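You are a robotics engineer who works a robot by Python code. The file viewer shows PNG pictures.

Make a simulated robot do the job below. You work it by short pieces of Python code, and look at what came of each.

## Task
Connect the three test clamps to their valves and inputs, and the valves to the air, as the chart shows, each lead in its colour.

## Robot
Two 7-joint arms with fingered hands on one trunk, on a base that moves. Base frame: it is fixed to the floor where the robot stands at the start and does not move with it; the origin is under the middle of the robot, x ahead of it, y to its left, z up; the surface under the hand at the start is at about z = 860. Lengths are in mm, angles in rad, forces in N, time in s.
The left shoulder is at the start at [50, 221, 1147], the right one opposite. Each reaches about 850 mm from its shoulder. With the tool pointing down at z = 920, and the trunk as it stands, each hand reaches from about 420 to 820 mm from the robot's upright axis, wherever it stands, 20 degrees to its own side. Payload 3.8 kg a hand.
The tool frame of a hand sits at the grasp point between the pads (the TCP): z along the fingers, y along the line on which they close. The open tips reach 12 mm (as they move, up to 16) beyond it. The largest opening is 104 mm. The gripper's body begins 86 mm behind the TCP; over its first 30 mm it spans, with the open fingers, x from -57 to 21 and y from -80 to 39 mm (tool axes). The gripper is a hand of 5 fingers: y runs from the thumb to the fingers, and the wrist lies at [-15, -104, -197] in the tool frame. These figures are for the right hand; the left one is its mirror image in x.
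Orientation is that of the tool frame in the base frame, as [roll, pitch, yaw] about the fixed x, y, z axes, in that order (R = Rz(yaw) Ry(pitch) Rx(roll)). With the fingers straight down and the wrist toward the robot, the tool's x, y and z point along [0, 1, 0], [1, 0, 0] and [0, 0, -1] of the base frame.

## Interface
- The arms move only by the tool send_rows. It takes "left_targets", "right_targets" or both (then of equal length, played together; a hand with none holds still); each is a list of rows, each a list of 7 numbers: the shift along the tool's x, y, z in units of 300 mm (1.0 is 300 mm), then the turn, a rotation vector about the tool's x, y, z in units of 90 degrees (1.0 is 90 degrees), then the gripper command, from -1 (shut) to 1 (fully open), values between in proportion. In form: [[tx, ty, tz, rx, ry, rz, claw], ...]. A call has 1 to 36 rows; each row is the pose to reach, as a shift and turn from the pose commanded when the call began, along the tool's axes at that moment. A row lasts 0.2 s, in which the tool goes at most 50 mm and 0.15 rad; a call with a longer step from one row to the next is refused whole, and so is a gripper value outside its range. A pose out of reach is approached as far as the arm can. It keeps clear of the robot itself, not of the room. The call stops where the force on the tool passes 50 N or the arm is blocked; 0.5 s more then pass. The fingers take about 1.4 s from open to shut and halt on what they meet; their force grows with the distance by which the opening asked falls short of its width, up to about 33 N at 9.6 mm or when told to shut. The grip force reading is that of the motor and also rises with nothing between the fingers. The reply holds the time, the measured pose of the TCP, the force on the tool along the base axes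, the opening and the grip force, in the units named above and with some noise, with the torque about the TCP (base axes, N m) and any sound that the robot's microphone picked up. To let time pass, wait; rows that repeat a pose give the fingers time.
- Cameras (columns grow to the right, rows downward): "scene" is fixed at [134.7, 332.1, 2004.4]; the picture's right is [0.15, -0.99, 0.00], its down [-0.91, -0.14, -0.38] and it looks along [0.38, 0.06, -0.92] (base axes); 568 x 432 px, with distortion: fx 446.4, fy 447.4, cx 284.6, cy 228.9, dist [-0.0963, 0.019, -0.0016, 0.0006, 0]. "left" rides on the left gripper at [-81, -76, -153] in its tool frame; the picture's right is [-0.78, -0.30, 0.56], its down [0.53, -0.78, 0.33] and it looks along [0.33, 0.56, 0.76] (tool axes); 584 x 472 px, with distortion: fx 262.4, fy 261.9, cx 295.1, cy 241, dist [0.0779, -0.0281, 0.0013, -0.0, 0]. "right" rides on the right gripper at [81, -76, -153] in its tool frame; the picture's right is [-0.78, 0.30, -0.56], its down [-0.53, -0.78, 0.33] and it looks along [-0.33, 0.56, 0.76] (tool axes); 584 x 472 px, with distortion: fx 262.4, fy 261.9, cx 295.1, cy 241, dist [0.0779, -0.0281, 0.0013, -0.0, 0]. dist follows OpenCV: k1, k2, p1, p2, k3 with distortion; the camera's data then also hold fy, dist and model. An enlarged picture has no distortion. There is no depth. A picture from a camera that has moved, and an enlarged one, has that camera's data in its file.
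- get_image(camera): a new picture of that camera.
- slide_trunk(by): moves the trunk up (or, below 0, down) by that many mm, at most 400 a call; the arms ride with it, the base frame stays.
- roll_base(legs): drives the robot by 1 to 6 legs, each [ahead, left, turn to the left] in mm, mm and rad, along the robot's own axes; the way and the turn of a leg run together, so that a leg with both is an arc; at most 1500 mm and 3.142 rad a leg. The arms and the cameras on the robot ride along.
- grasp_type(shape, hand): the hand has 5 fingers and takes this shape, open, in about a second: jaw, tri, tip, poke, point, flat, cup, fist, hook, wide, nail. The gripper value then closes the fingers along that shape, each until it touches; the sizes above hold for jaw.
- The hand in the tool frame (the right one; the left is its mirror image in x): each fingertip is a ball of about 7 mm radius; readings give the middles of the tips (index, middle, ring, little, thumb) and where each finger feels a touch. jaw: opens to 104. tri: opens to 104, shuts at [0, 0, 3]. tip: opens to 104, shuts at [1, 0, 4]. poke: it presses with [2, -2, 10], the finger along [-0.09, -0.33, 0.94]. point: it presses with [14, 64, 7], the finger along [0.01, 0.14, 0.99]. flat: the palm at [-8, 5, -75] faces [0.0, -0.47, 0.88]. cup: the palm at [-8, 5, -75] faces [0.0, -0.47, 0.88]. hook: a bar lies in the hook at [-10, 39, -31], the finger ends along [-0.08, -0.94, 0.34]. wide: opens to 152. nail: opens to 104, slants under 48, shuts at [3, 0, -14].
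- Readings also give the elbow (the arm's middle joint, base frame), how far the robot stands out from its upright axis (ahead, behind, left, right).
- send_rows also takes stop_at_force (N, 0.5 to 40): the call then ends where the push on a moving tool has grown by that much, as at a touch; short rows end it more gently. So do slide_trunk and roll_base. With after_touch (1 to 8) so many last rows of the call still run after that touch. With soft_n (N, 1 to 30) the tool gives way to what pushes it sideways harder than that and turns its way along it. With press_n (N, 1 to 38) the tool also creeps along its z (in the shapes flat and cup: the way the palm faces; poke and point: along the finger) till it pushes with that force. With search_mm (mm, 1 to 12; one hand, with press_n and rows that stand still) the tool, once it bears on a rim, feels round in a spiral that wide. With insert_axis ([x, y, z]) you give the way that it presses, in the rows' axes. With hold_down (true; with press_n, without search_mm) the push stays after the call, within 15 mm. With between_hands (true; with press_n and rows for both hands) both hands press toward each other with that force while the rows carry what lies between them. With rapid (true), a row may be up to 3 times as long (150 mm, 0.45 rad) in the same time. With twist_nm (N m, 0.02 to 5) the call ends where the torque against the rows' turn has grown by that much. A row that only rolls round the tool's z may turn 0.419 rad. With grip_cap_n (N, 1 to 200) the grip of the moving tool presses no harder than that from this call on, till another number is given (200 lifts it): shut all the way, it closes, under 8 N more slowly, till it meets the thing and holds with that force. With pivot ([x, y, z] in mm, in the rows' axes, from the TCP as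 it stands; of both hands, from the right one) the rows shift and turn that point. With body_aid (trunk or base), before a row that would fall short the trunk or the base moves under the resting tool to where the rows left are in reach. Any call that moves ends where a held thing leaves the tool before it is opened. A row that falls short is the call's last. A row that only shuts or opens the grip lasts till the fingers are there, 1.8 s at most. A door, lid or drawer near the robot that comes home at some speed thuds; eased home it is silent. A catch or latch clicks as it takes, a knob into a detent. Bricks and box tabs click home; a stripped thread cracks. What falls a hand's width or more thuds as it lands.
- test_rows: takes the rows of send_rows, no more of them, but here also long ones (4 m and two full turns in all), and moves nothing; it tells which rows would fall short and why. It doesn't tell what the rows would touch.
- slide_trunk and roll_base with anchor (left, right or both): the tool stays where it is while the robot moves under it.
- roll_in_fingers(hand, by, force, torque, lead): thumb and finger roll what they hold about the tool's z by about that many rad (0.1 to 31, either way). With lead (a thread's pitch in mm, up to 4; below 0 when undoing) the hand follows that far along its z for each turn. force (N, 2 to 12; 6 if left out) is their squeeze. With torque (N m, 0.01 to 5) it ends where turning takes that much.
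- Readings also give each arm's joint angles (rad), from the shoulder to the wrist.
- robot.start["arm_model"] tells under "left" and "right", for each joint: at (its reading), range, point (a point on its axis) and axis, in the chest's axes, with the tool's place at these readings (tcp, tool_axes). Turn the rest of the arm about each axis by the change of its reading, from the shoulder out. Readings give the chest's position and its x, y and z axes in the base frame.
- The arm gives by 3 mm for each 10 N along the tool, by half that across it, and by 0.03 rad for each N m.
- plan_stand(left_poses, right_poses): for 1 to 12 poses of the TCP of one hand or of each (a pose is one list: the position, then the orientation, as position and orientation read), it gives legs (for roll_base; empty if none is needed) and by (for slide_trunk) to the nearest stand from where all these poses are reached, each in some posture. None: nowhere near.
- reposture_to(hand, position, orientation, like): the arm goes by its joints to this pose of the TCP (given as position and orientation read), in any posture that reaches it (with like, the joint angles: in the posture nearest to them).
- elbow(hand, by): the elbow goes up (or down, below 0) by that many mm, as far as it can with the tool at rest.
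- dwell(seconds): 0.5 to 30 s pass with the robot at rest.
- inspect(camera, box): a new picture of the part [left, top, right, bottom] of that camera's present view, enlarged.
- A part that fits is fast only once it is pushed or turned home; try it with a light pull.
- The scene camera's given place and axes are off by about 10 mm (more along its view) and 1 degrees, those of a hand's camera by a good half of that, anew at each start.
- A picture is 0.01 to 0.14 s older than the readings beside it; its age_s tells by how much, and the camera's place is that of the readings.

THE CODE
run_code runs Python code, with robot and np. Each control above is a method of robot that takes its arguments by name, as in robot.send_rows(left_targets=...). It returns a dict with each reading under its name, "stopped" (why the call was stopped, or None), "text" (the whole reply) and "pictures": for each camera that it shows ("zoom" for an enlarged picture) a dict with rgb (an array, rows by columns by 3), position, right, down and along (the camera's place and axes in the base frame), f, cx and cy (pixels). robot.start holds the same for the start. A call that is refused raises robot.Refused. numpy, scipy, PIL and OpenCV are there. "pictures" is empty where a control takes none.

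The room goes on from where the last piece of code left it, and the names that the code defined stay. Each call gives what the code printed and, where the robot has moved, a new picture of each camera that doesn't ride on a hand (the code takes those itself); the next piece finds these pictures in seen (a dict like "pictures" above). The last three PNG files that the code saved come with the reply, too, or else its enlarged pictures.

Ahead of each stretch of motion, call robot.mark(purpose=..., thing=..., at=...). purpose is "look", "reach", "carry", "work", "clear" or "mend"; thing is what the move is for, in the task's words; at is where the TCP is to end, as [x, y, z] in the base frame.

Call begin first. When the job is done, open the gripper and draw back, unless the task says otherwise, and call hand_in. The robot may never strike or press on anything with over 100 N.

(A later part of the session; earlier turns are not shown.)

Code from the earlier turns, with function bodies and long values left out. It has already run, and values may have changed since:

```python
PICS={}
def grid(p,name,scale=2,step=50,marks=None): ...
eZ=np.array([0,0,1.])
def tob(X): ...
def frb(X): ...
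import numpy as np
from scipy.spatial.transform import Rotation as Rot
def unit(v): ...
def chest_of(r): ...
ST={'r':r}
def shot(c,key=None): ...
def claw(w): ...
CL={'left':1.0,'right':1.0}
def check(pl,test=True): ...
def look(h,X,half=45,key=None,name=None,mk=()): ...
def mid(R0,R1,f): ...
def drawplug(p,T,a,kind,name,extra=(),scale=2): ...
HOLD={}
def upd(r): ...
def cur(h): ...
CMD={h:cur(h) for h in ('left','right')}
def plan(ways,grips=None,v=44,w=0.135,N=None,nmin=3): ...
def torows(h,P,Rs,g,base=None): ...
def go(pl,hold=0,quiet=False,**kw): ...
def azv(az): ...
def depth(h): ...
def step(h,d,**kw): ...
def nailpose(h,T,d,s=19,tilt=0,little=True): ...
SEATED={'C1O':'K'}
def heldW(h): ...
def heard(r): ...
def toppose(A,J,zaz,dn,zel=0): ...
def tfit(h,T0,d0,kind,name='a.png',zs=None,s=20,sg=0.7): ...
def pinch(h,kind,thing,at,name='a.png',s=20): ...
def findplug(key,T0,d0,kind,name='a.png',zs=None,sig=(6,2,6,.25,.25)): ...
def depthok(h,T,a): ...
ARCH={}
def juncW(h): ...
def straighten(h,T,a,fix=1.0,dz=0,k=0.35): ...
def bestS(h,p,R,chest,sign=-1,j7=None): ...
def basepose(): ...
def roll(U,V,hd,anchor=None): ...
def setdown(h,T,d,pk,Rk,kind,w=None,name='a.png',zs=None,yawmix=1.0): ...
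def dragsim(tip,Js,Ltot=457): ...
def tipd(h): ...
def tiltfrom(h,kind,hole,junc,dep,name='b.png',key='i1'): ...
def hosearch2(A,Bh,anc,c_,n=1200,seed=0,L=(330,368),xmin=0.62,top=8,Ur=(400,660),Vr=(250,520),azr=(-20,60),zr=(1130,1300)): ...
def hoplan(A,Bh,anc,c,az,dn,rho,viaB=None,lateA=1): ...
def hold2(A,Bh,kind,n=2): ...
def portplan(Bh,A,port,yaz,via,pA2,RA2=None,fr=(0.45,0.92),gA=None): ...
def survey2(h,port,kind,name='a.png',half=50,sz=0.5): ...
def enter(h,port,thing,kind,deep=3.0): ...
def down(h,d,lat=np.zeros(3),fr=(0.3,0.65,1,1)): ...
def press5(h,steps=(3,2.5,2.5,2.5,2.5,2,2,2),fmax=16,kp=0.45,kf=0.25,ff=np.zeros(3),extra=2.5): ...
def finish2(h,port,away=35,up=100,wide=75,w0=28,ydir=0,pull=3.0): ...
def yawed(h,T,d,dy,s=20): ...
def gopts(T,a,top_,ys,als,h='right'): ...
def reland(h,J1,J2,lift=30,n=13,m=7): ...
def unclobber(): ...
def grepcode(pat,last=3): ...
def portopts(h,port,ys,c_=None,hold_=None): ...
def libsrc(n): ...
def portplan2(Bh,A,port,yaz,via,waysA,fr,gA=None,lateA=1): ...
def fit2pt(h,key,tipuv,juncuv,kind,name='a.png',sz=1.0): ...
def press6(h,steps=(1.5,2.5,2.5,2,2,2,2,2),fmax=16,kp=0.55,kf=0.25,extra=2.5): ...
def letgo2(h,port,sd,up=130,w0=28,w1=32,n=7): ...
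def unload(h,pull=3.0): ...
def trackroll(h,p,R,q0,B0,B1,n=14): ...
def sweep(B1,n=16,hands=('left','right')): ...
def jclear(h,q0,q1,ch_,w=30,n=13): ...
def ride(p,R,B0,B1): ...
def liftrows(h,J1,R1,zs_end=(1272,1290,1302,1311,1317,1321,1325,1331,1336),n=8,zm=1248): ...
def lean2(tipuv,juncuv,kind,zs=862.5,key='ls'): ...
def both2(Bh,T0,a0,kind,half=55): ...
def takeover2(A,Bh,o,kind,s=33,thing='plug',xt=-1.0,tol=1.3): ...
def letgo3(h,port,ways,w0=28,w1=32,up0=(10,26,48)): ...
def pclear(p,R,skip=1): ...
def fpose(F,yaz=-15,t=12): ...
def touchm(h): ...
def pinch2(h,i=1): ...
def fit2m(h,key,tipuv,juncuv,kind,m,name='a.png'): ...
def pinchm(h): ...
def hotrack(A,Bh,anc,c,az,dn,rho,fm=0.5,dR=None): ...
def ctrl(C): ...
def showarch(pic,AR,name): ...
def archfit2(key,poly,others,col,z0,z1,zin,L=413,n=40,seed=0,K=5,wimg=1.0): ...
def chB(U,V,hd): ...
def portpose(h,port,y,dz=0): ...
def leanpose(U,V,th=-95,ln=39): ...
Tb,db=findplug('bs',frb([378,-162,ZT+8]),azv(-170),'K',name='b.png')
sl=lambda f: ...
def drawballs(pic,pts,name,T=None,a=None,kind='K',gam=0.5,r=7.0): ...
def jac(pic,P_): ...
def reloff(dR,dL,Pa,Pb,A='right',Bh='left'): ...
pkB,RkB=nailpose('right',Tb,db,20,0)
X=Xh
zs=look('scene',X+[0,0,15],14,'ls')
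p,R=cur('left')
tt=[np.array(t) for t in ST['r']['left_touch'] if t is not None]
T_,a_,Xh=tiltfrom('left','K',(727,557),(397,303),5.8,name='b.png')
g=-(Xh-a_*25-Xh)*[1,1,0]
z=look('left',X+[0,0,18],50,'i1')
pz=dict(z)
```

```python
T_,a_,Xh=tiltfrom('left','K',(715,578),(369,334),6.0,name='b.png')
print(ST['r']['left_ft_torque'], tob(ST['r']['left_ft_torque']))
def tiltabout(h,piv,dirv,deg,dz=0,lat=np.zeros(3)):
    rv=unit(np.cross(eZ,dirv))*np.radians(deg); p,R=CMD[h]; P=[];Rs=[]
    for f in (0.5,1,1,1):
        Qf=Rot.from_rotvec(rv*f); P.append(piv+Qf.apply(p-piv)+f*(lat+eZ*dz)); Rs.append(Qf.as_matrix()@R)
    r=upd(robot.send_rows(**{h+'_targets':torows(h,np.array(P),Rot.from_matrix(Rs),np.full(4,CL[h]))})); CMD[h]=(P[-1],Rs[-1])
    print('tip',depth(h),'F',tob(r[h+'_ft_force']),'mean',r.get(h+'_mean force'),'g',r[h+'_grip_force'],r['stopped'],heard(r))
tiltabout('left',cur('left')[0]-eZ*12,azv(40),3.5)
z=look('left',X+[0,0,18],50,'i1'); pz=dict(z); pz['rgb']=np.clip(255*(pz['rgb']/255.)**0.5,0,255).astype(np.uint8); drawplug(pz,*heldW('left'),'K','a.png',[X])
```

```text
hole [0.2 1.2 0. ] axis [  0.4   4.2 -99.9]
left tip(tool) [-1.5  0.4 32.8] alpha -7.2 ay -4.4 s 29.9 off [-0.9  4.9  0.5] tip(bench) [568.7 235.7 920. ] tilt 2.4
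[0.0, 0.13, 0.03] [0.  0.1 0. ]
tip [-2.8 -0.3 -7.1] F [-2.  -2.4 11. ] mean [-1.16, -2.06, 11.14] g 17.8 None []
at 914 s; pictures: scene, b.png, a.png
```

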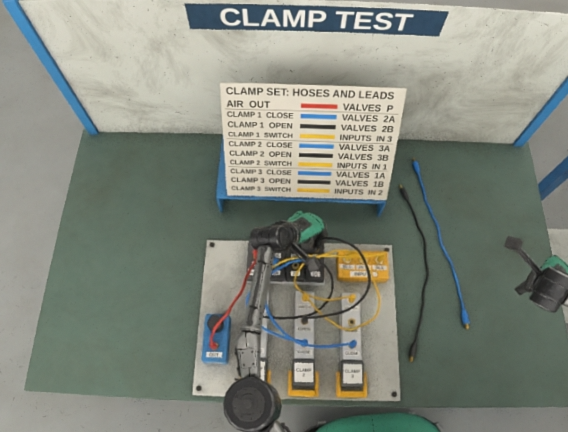

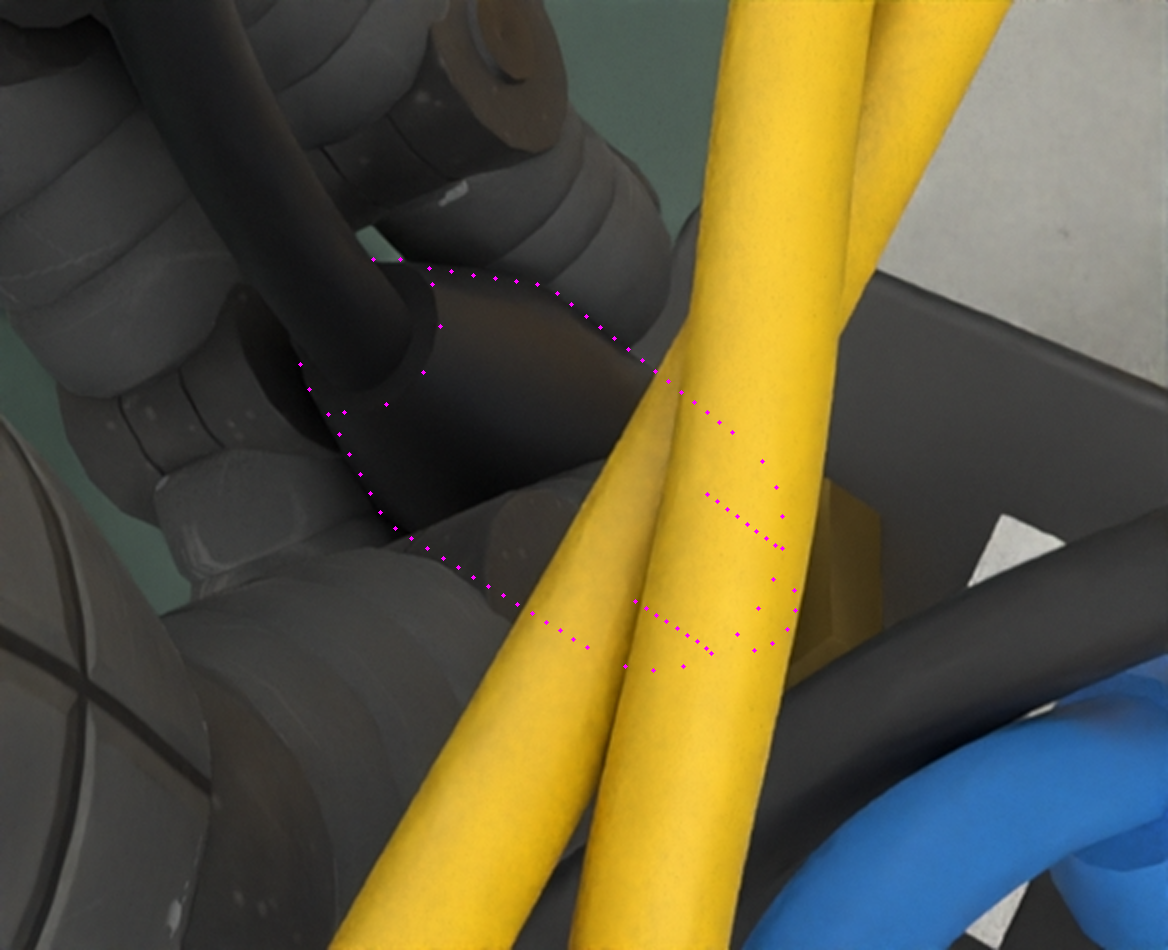

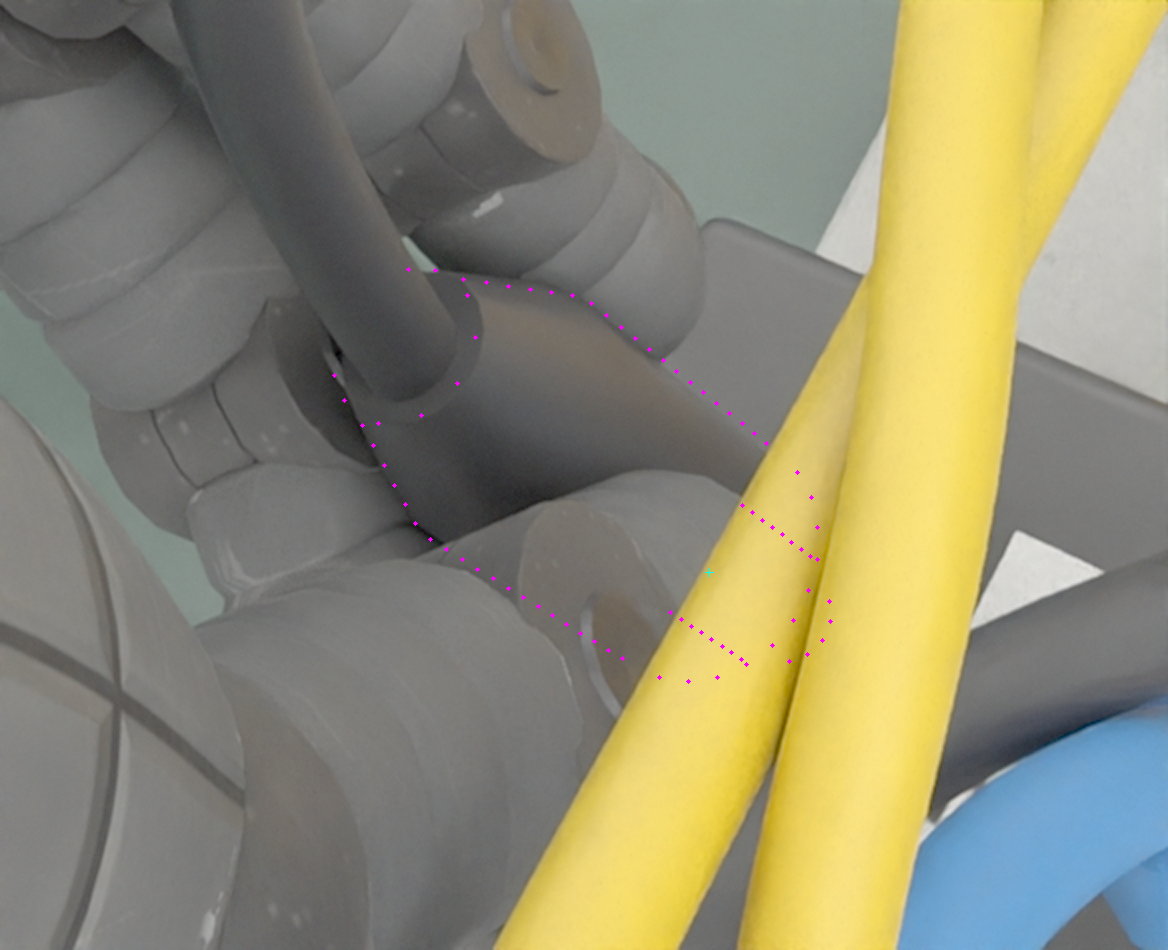

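```python
T_,a_,Xh=tiltfrom('left','K',(729,595),(412,345),6.3,name='b.png')
def pressS(h,steps,lat=np.zeros(3),fmax=20,extra=2.5):
    snapped=False; steps=list(steps)
    while steps:
        dz=steps.pop(0); p,R=CMD[h]; P=p+np.outer([0.6,1],lat*dz/2-eZ*dz); r=upd(robot.send_rows(**{h+'_targets':torows(h,P,Rot.from_matrix([R]*2),np.full(2,CL[h]))})); CMD[h]=(P[-1],R)
        print('tip',depth(h),'F',tob(r[h+'_ft_force']),'g',r[h+'_grip_force'],r['stopped'],heard(r))
        if snapped: return True
        if heard(r):
            snapped=True; steps=[extra]
            if r[h+'_ft_force'][2]>15: return True
            continue
        if r[h+'_ft_force'][2]>fmax or r['stopped'] or r[h+'_grip_force']<6: return False
    return snapped
robot.mark(purpose='work',thing='black plug into VALVES 3B',at=(cur('left')[0]-eZ*7).tolist())
print(pressS('left',(2,2,2,2,2,2),lat=frb([0.1,0.35,0])))
z=look('left',X+[0,0,18],50,'i1'); pz=dict(z); pz['rgb']=np.clip(255*(pz['rgb']/255.)**0.5,0,255).astype(np.uint8); drawplug(pz,*heldW('left'),'K','a.png',[X])
```

```text
hole [-2.   0.7  0. ] axis [  -0.5    3.  -100. ]
left tip(tool) [-0.2  0.3 31.9] alpha -9.7 ay -3.7 s 29.6 off [-1.5  4.5  0.6] tip(bench) [566.4 235.2 919.7] tilt 1.8
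tip [-0.4  3.1 -5.1] F [-2.3 -3.4 12.2] g 17.6 None []
tip [-1.6  2.  -5.7] F [-2.9 -2.2 15.4] g 17.6 None []
tip [ -2.6   1.9 -10.3] F [-2.8 -2.8 14.1] g 17.8 None ['heard: snap']
tip [-1.6  2.2 -9.7] F [-3.4 -4.  17.7] g 17.6 None []
True
at 917 s; pictures: scene, b.png, a.png
```

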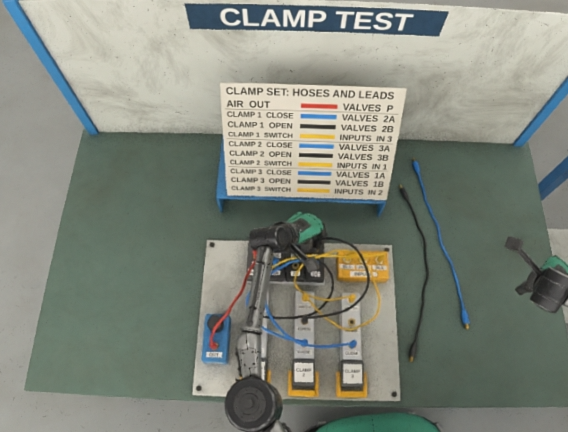

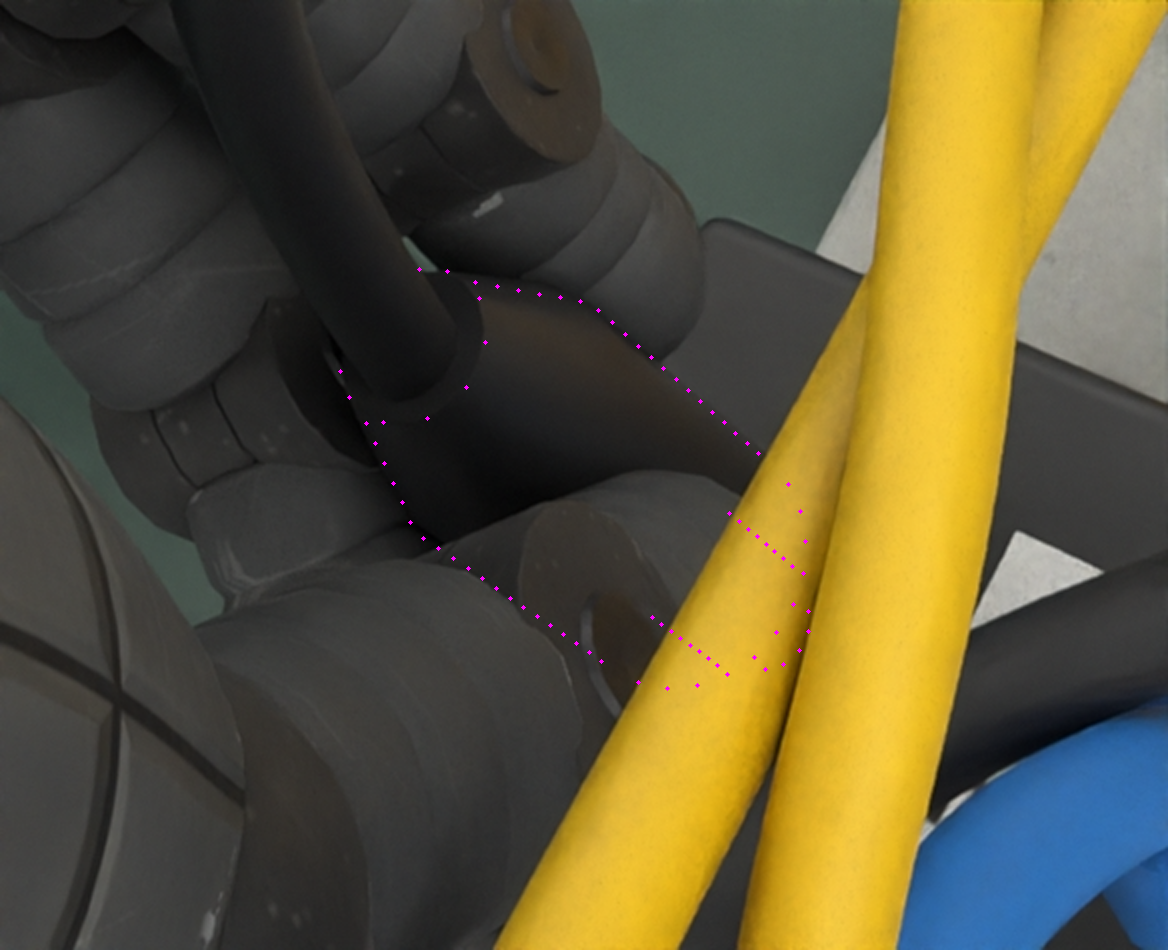

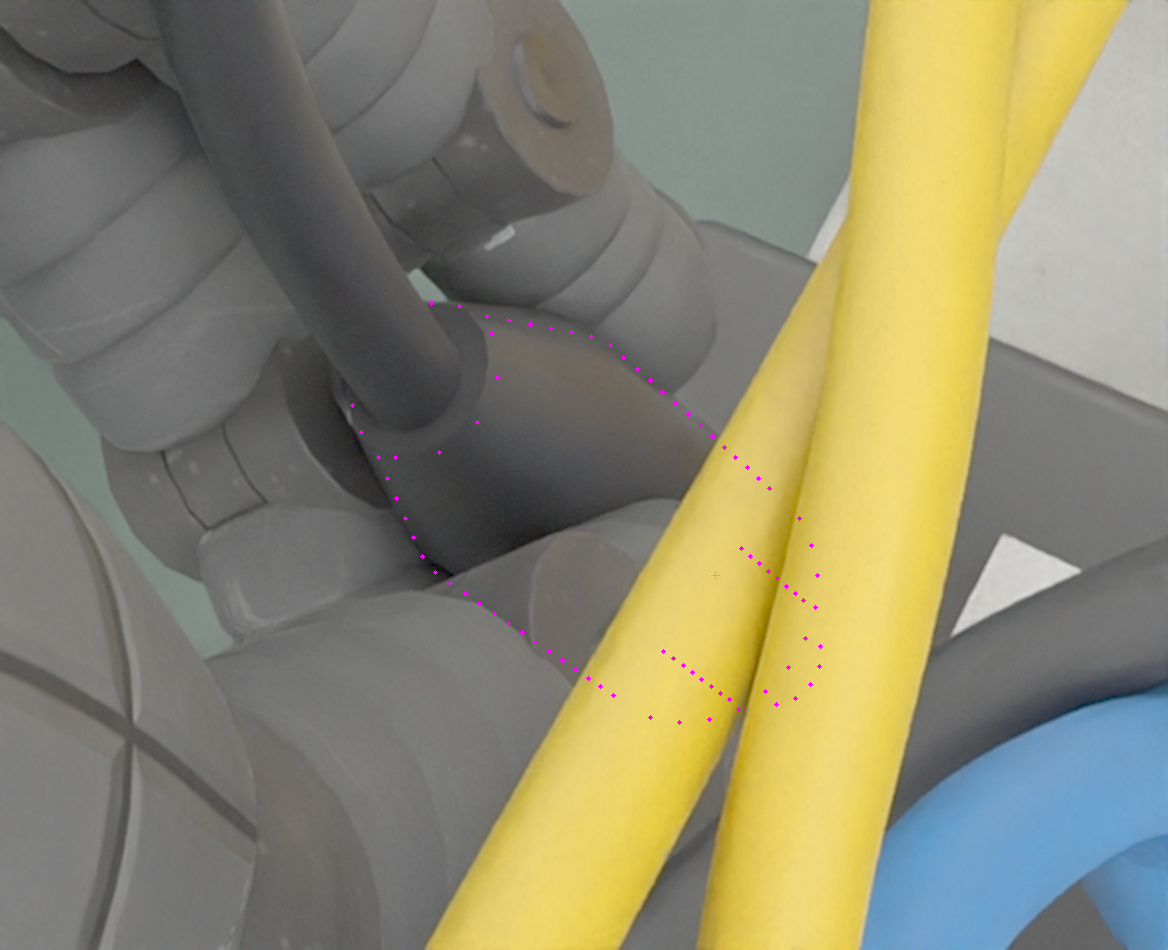

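```python
unload('left',6); SEATED['3B']='K2'
p,R=CMD['left']; print(bestS('left',p+frb([0,30,140]),R,chest_of(ST['r']))[0])
r=letgo2('left','3B',[2,30,0],up=140,w0=28,w1=30)
z=look('scene',frb([470,230,980]),95,'s1'); grid(z,'a.png'); grid(shot('left','l'),'b.png')
```

```text
pull: tip [-3.1  3.2 -8.4] F [-3.5 -3.1 -2.3] []
0.37
t 919.7 None [] left [569.5 239.4 948.2] F [1.7, -0.7, 0.5] w 31.0 g 0.0 tips [-9.6, 21.0, 4.4] [2.5, -25.8, 3.5] touch []
["left joints allow a turn about the tool's z of: [0.175, -2.094]"]
err [-0.9  2.8 -0.3] 0.003 t 921.6 None [] left [ 572.9  270.2 1090.5] F [0.1, 0.0, -0.2] w 30.1 g 0.1 tips [-9.4, 21.8, 4.6] [-0.7, -23.1, 2.9] touch []
at 922 s; pictures: scene, a.png, b.png
```

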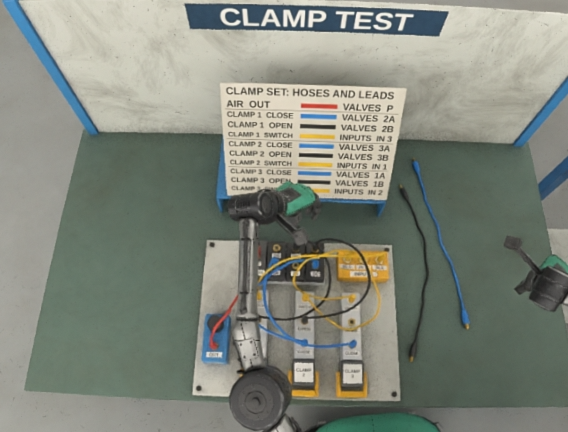

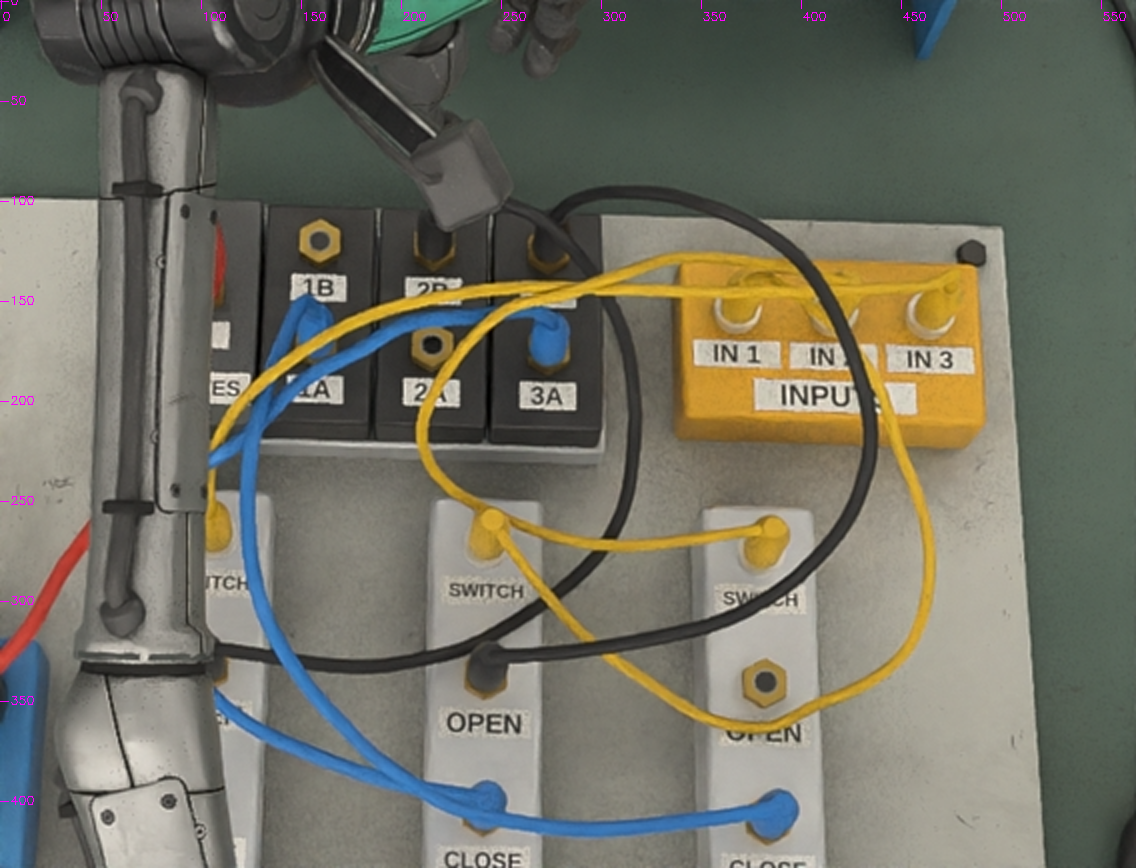

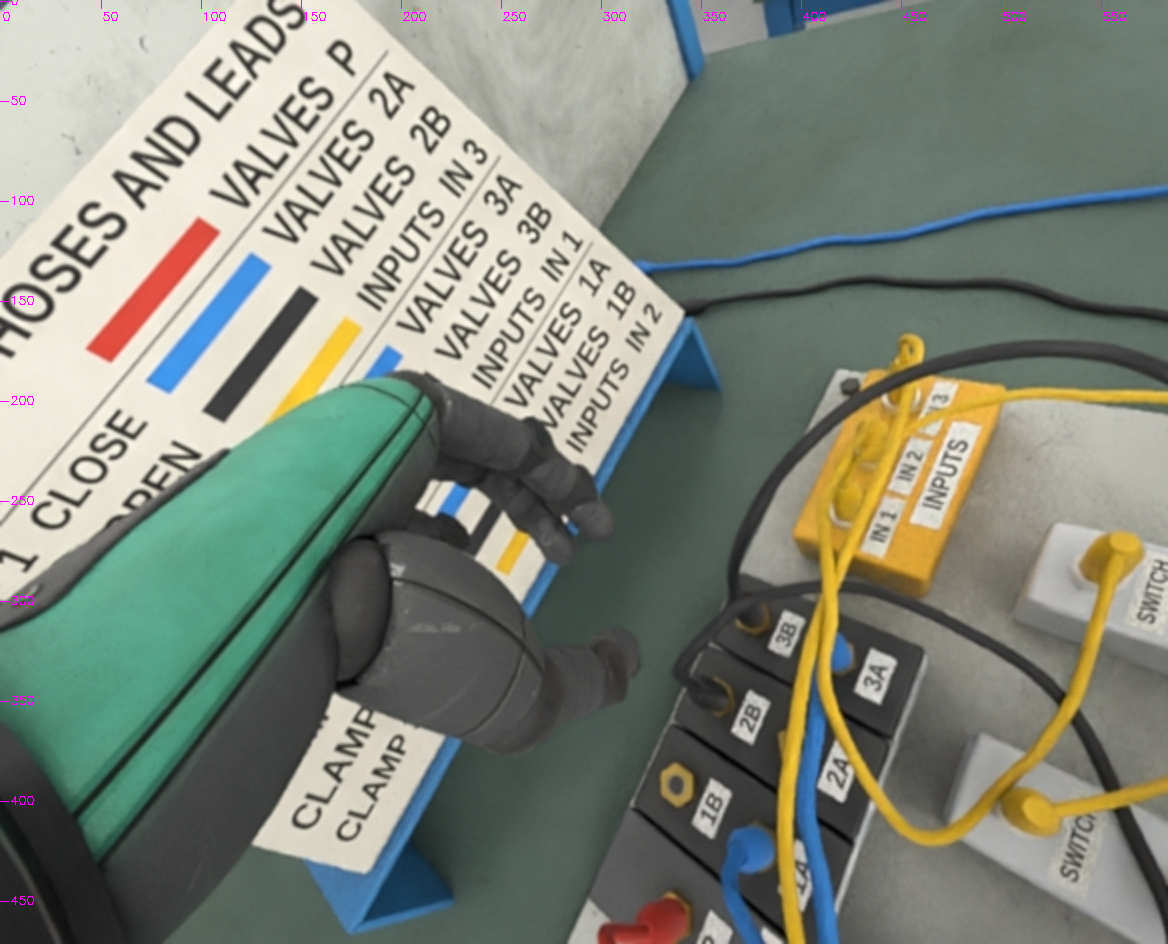

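```python
l_=PICS['l']; s_=PICS['s1']
pK2=[(487,658),(560,652),(660,636),(740,612),(815,560),(862,480),(865,390),(830,295),(765,232),(680,197),(600,194),(552,222)]
pK1=[(204,648),(280,657),(370,665),(450,652),(530,610),(600,550),(633,460),(628,350),(590,270),(520,208),(460,190),(434,214)]
pY3=[(774,528),(690,541),(610,545),(530,529),(455,492),(421,435),(447,360),(520,305),(600,280),(690,258),(770,264),(848,280)]
ARCH['K2']=archfit2('s1',pK2,[l_],'K',957,963,[965,1000,1040,1030,990])
ARCH['K1']=archfit2('s1',pK1,[l_],'K',957,963,[950,920,940,990,990])
ARCH['Y3']=archfit2('s1',pY3,[l_],'Y',957,956,[950,935,990,1015,975])
showarch(l_,ARCH,'b.png')
for B_ in [(-150,-20,-0.15),(-140,-30,-0.1),(-160,-10,-0.2),(-130,-30,-0.05),(-140,-40,-0.15)]:
    c_=chB(*B_); print(B_,bestS('right',pkB,RkB,c_),[bestS('right',*toppose('right',[460,-300,1330],25,-58,-32),c_)[0],bestS('left',*leanpose(430,-240),c_)[0],bestS('left',*portpose('left','C1C',-45),c_)[0],bestS('left',*portpose('left','2A',-25),c_)[0],bestS('left',*portpose('left','2A',-25,60),c_)[0]])
```

```text
cost 38 len 417 [[383, 262, 957], [384, 224, 975], [388, 189, 992], [399, 156, 1010], [422, 131, 1029], [454, 122, 1042], [490, 128, 1050], [520, 148, 1055], [543, 179, 1046], [563, 213, 1009]]
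cost 53 len 408 [[383, 375, 957], [384, 338, 936], [386, 299, 919], [398, 262, 918], [419, 229, 922], [449, 206, 930], [481, 201, 960], [510, 210, 991], [543, 230, 992], [570, 262, 984]]
cost 27 len 415 [[438, 146, 957], [436, 181, 938], [438, 218, 923], [447, 255, 927], [463, 286, 957], [493, 283, 983], [514, 256, 1000], [524, 221, 1012], [536, 184, 1006], [543, 143, 980]]
(-150, -20, -0.15) (0.38, array([ 1.7,  0. , -2.1,  1.1,  1.4, -1.6,  2.4])) [0.37, 0.7, 0.68, 0.97, 0.96]
(-140, -30, -0.1) (0.39, array([ 1.8,  0. , -2.2,  1.2,  1.5, -1.6,  2.5])) [0.59, 0.68, 0.7, 0.96, 0.95]
(-160, -10, -0.2) (0.35, array([ 1.7, -0.1, -2. ,  0.9,  1.3, -1.7,  2.3])) [-0.13, 0.73, 0.66, 0.99, 0.98]
(-130, -30, -0.05) (0.37, array([ 1.9,  0.1, -2.2,  1.3,  1.5, -1.6,  2.6])) [0.73, 0.62, 0.69, 0.96, 0.95]
(-140, -40, -0.15) (0.36, array([ 1.7, -0. , -2.1,  1.1,  1.4, -1.6,  2.5])) [0.54, 0.78, 0.7, 1.0, 0.98]
at 922 s; pictures: b.png
```

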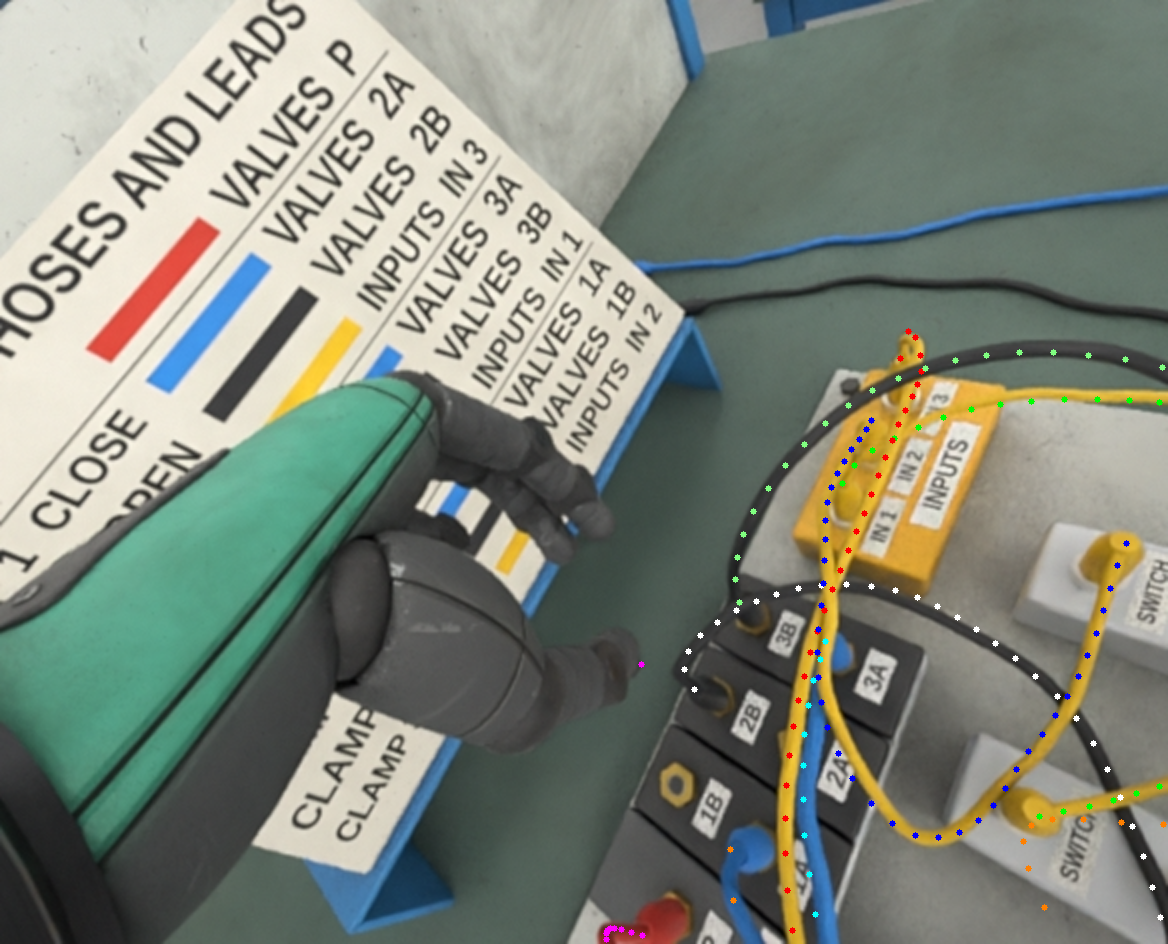

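```python
B1=(-135,-32,-0.07); m_=sweep(B1,n=8); print(m_,[tob(ride(*cur(h),basepose(),B1)[0]) for h in ('left','right')])
if m_>15:
    robot.mark(purpose='reach',thing='near plug of the blue lead',at=[float(x) for x in pkB])
    ch=roll(*B1)
    z=look('scene',frb([400,-160,868]),22,'bs'); grid(z,'b.png')
    p0,R0=CMD['right']; pl=plan({'right':[(pkB+[0,0,90],mid(R0,RkB,0.85)),(pkB+[0,0,30],RkB)]},{'right':claw(24)}); check(pl); print(ST['r']['right_joint angles'])
```

```text
left [(66, 152), (59, 155), (52, 157), (45, 159), (40, 161), (36, 161), (34, 162), (29, 163)]
right [(291, 227), (300, 227), (309, 227), (318, 227), (327, 227), (337, 227), (346, 227), (356, 227)]
29 [array([ 545.2,  168.1, 1091. ]), array([ 336.5, -301.7, 1081.5])]
None [-132.9  -33.1   -0.1]
t 923.4 None [] left [ 544.5  168.6 1087.9] F [0.6, 0.3, -0.6] w 30.3 g 0.1 tips [-9.4, 21.8, 4.6] [-0.7, -23.1, 2.9] touch []
t 923.4 None [] right [ 335.3 -300.9 1081.2] F [0.2, 0.9, -0.2] w 29.9 g 0.1 tips [2.6, 22.8, -14.5] [2.8, -23.0, -14.8] touch []
right N 9 clear 8 (43.1, 'table', [2.0, -43.0, -30.0]) track (0.56, 0.09, 126) [1.9, 0.12, -2.16, 1.3, 1.57, -1.62, 2.53]
arm-arm 5 200
every row is in reach
right fingertips at the last pose, as now bent (base frame): [[419.0, -134.0, 900.0], [404.0, -112.0, 934.0], [387.0, -111.0, 940.0], [376.0, -112.0, 947.0], [410.0, -90.0, 901.0]]
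[1.99, 0.867, -1.609, 1.932, 1.236, -1.993, 1.981]
at 923 s; pictures: scene, b.png
```

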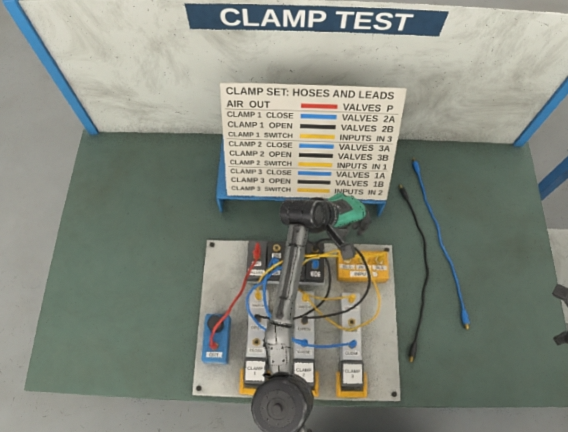

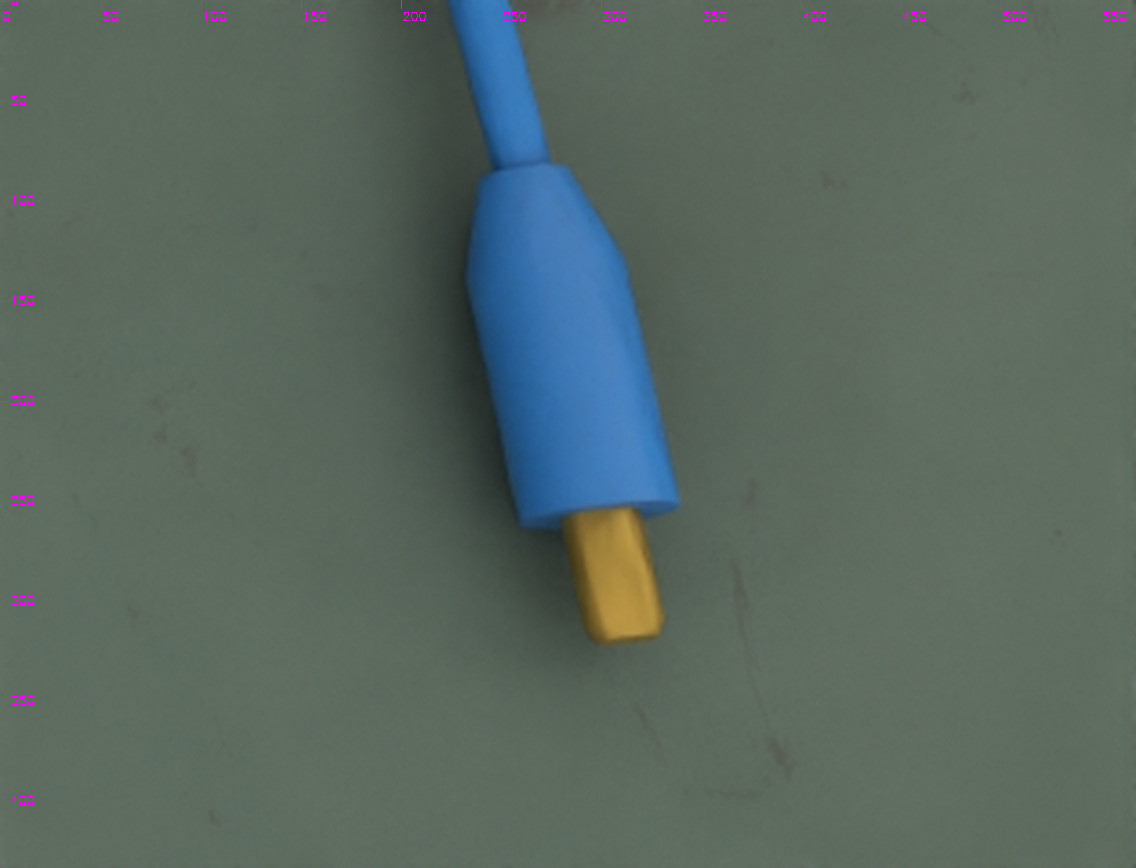

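```python
T,d=findplug('bs',Tb,db,'K',name='b.png'); pk,Rk=nailpose('right',T,d,20,0)
pl=plan({'right':[(pk+[0,0,90],mid(R0,Rk,0.85)),(pk+[0,0,30],Rk)]},{'right':claw(24)})
go(pl,hold=1); print(np.round(ST['r']['right_joint angles'],2))
T,d,pk,Rk=tfit('right',T,d,'K')
```

```text
plug [ 379.4 -161.9  869.1] az -175 score 48
["right joints allow a turn about the tool's z of: [1.047, -2.094]"]
err [0.2 2.8 0.3] 0.004 t 925.8 None [] right [ 397.3 -162.2  883.8] F [-0.1, 0.3, 0.0] w 24.6 g 0.2 tips [3.2, 20.4, -12.9] [2.1, -20.2, -15.0] touch []
[ 1.8  0.2 -2.1  1.3  1.5 -1.7  2.5]
plug [ 378.4 -162.8  867.7] az -175 score 35 moved [-1.  -1.  -1.5]
right tip(tool) [-18.4  -1.9  15.6] alpha -89.7 ay 0.7 s 21.2 off [ 0.1 -2.2 29.5] tip(bench) [ 378.4 -162.8  867.7] tilt 89.7
at 926 s; pictures: scene, b.png, a.png
```

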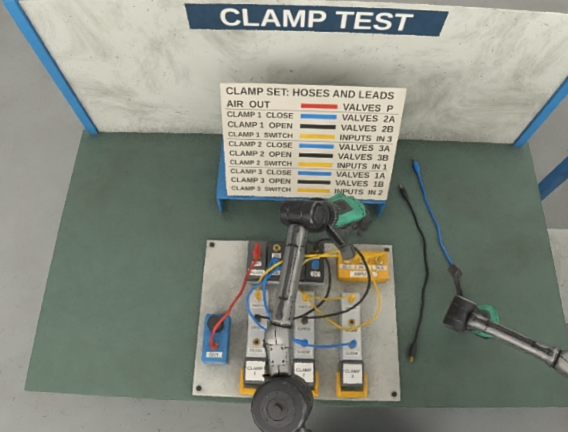

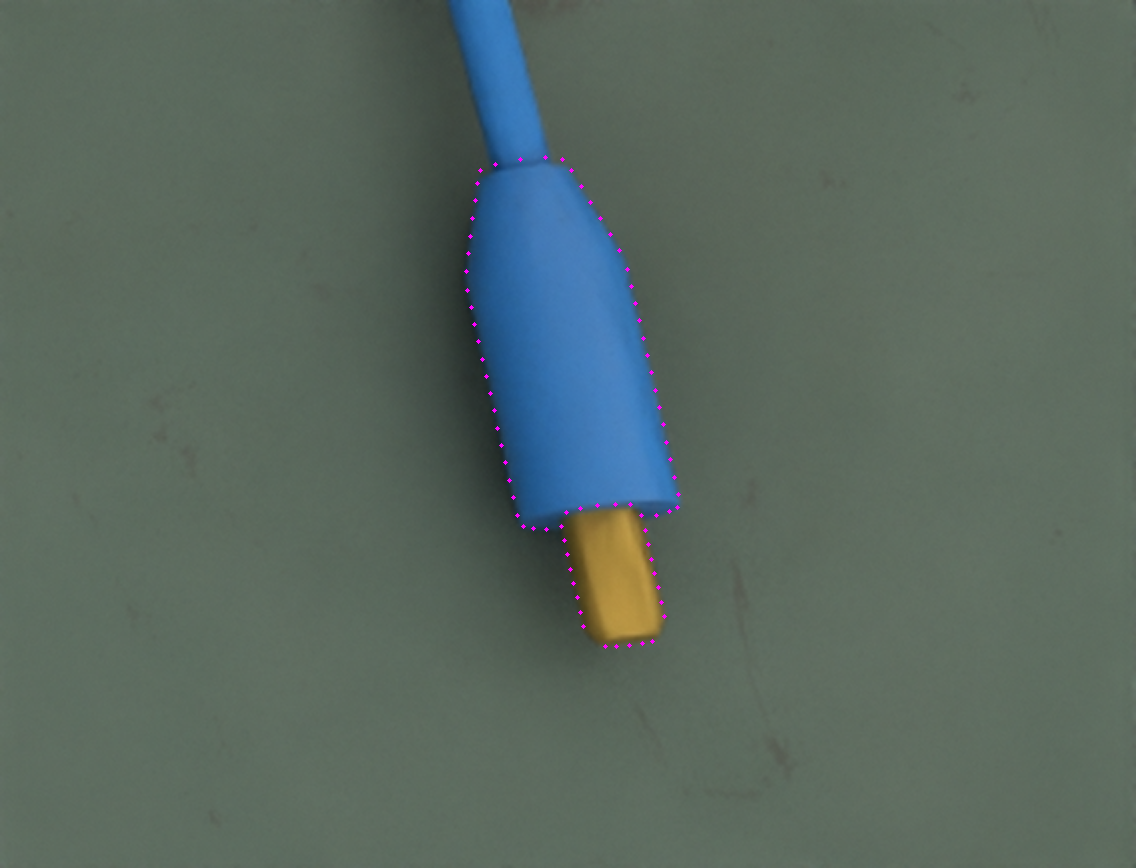

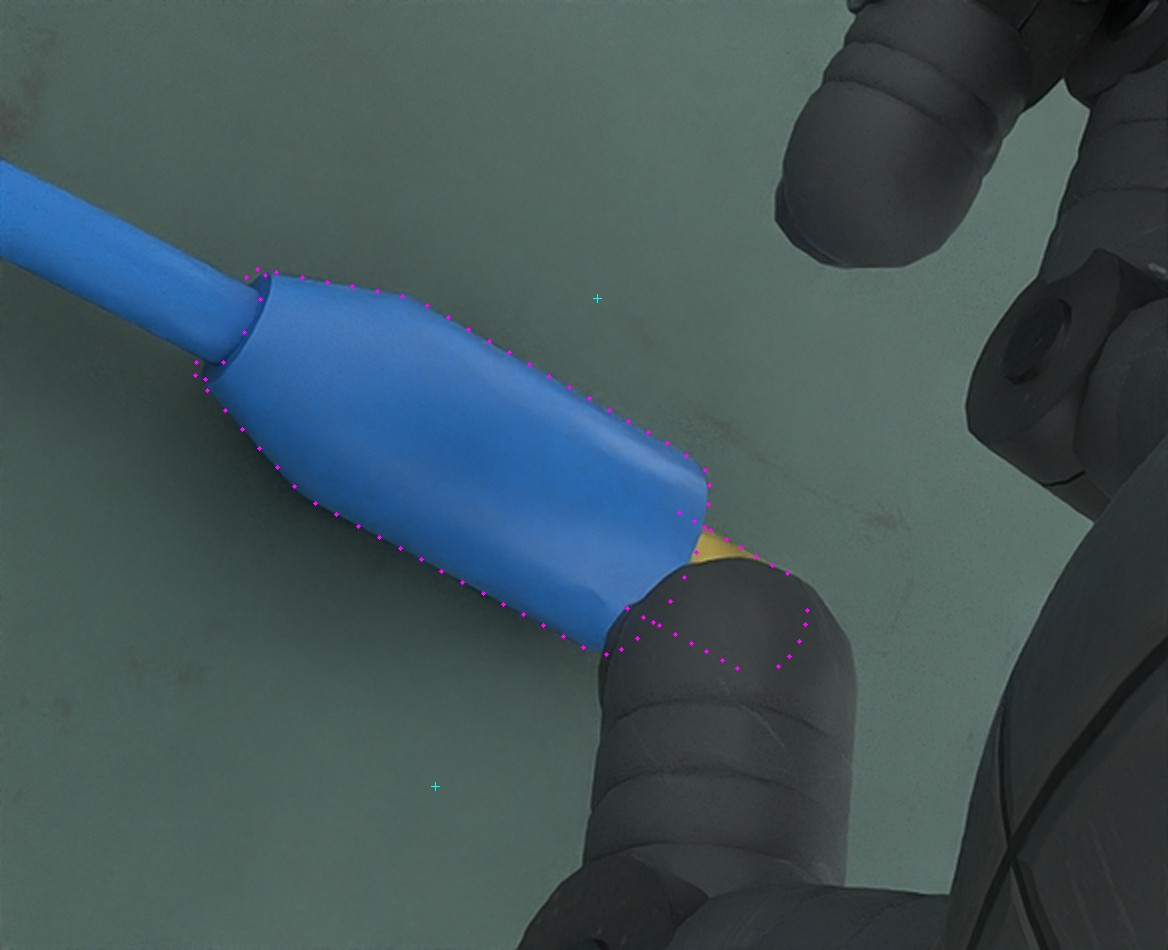

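```python
T,a=setdown('right',T,d,pk,Rk,'K',name='b.png'); okd=depthok('right',T,a); print(okd)
if okd:
    pinch('right','K','blue lead',frb([460,-300,1320]))
    RT=toppose('right',[0,0,0],25,-58,-32)[1]; print(tob(juncW('right')),np.degrees(Rot.from_matrix(cur('right')[1].T@RT).magnitude()))
    pl=liftrows('right',[462,-305],RT,zs_end=(1262,1274,1285,1294,1302,1308,1313,1317,1320,1323,1326,1329,1332),n=18); check(pl)
    Tt,at=HOLD['right']; Js=[tob(p_+R_@(Tt-at*50)) for p_,R_ in zip(pl['right'][0],pl['right'][1].as_matrix())]
    print(dragsim([885,-68],Js)[::16].round().astype(int).tolist())
```

```text
["right joints allow a turn about the tool's z of: [1.047, -2.094]"]
err [-0.8 -0.7 -0.6] 0.002 t 926.8 None [] right [ 395.4 -159.3  858.9] F [-0.3, -0.1, 0.7] w 24.6 g 0.0 tips [3.2, 20.4, -12.9] [2.1, -20.2, -15.0] touch []
t 927.9 None [] right [ 395.8 -159.1  853.5] F [0.0, -0.8, 0.8] w 24.5 g 0.0 tips [3.2, 20.4, -14.6] [2.1, -20.2, -15.0] touch [[5.8, 14.6, -6.6]]
t 928.7 None [] right [ 396.4 -158.3  851.5] F [-0.9, -0.8, 2.4] w 25.1 g 0.1 tips [1.9, 19.1, -13.6] [2.1, -20.2, -15.0] touch [[6.4, 14.9, -7.2], [2.7, -19.6, -7.5]]
score 46 right tip(tool) [-17.8   3.  -13.6] alpha -88.6 ay 1.0 s 19.9 off [0.1 3.2 0.3] tip(bench) [ 379.2 -163.   865.4] tilt 88.5
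True
t 929.4 None [] right [ 396.6 -158.6  851.7] F [0.6, -1.2, 7.1] w 16.3 g 2.2 tips [2.8, 12.9, -13.9] [1.5, -15.6, -15.2] touch [[5.0, 14.0, -8.3], [1.7, -13.8, -10.7]]
["right joints allow a turn about the tool's z of: [1.047, -2.094]"]
err [-0.4  0.1  1. ] 0.006 t 930.5 None [] right [ 395.9 -160.2  875.6] F [-0.7, -0.6, -0.1] w 9.4 g 11.8 tips [3.8, 11.4, -13.0] [2.7, -13.4, -14.9] touch [[3.5, 6.6, -14.1], [2.9, -8.6, -15.7]]
   moved [ 0.4 -0.1 23. ]
score 45 right tip(tool) [-17.4   0.9 -13.2] alpha -90.6 ay 4.5 s 20.7 off [0.  0.3 0.9] tip(bench) [ 380.1 -161.4  888.5] tilt 90.7
[ 429.4 -153.   887.9] 169.27851822817232
{'right': (25, 0.207)}
right N 31 clear 0 (39.1, 'table', [2.0, -39.0, -30.0]) track (2.35, 0.26, 12) [1.61, 0.5, -0.2, 0.99, 1.59, -1.48, -1.46]
arm-arm 1 206
right hand would fall short: row 18 (row 18: joint 3 at its end (1 is at the shoulder); short by 18.0 mm and 0.105 rad; another posture of the arm reaches the last pose; with body_aid the robot looks for a place from which the rows are in reach)
right fingertips at the last pose, as now bent (base frame): [[512.0, -242.0, 1357.0], [491.0, -276.0, 1382.0], [498.0, -286.0, 1395.0], [502.0, -291.0, 1407.0], [516.0, -265.0, 1347.0]]
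[[858, -73, 11, 463], [855, -74, 13, 432], [847, -76, 15, 425], [834, -79, 17, 413], [818, -85, 19, 397], [796, -93, 21, 376], [768, -104, 24, 349], [734, -120, 26, 314], [690, -143, 29, 269], [643, -172, 33, 219], [602, -200, 37, 175], [564, -229, 37, 127], [526, -257, 37, 80], [462, -305, 0, 0], [462, -305, 0, 0]]
at 931 s; pictures: scene, b.png, a.png
```

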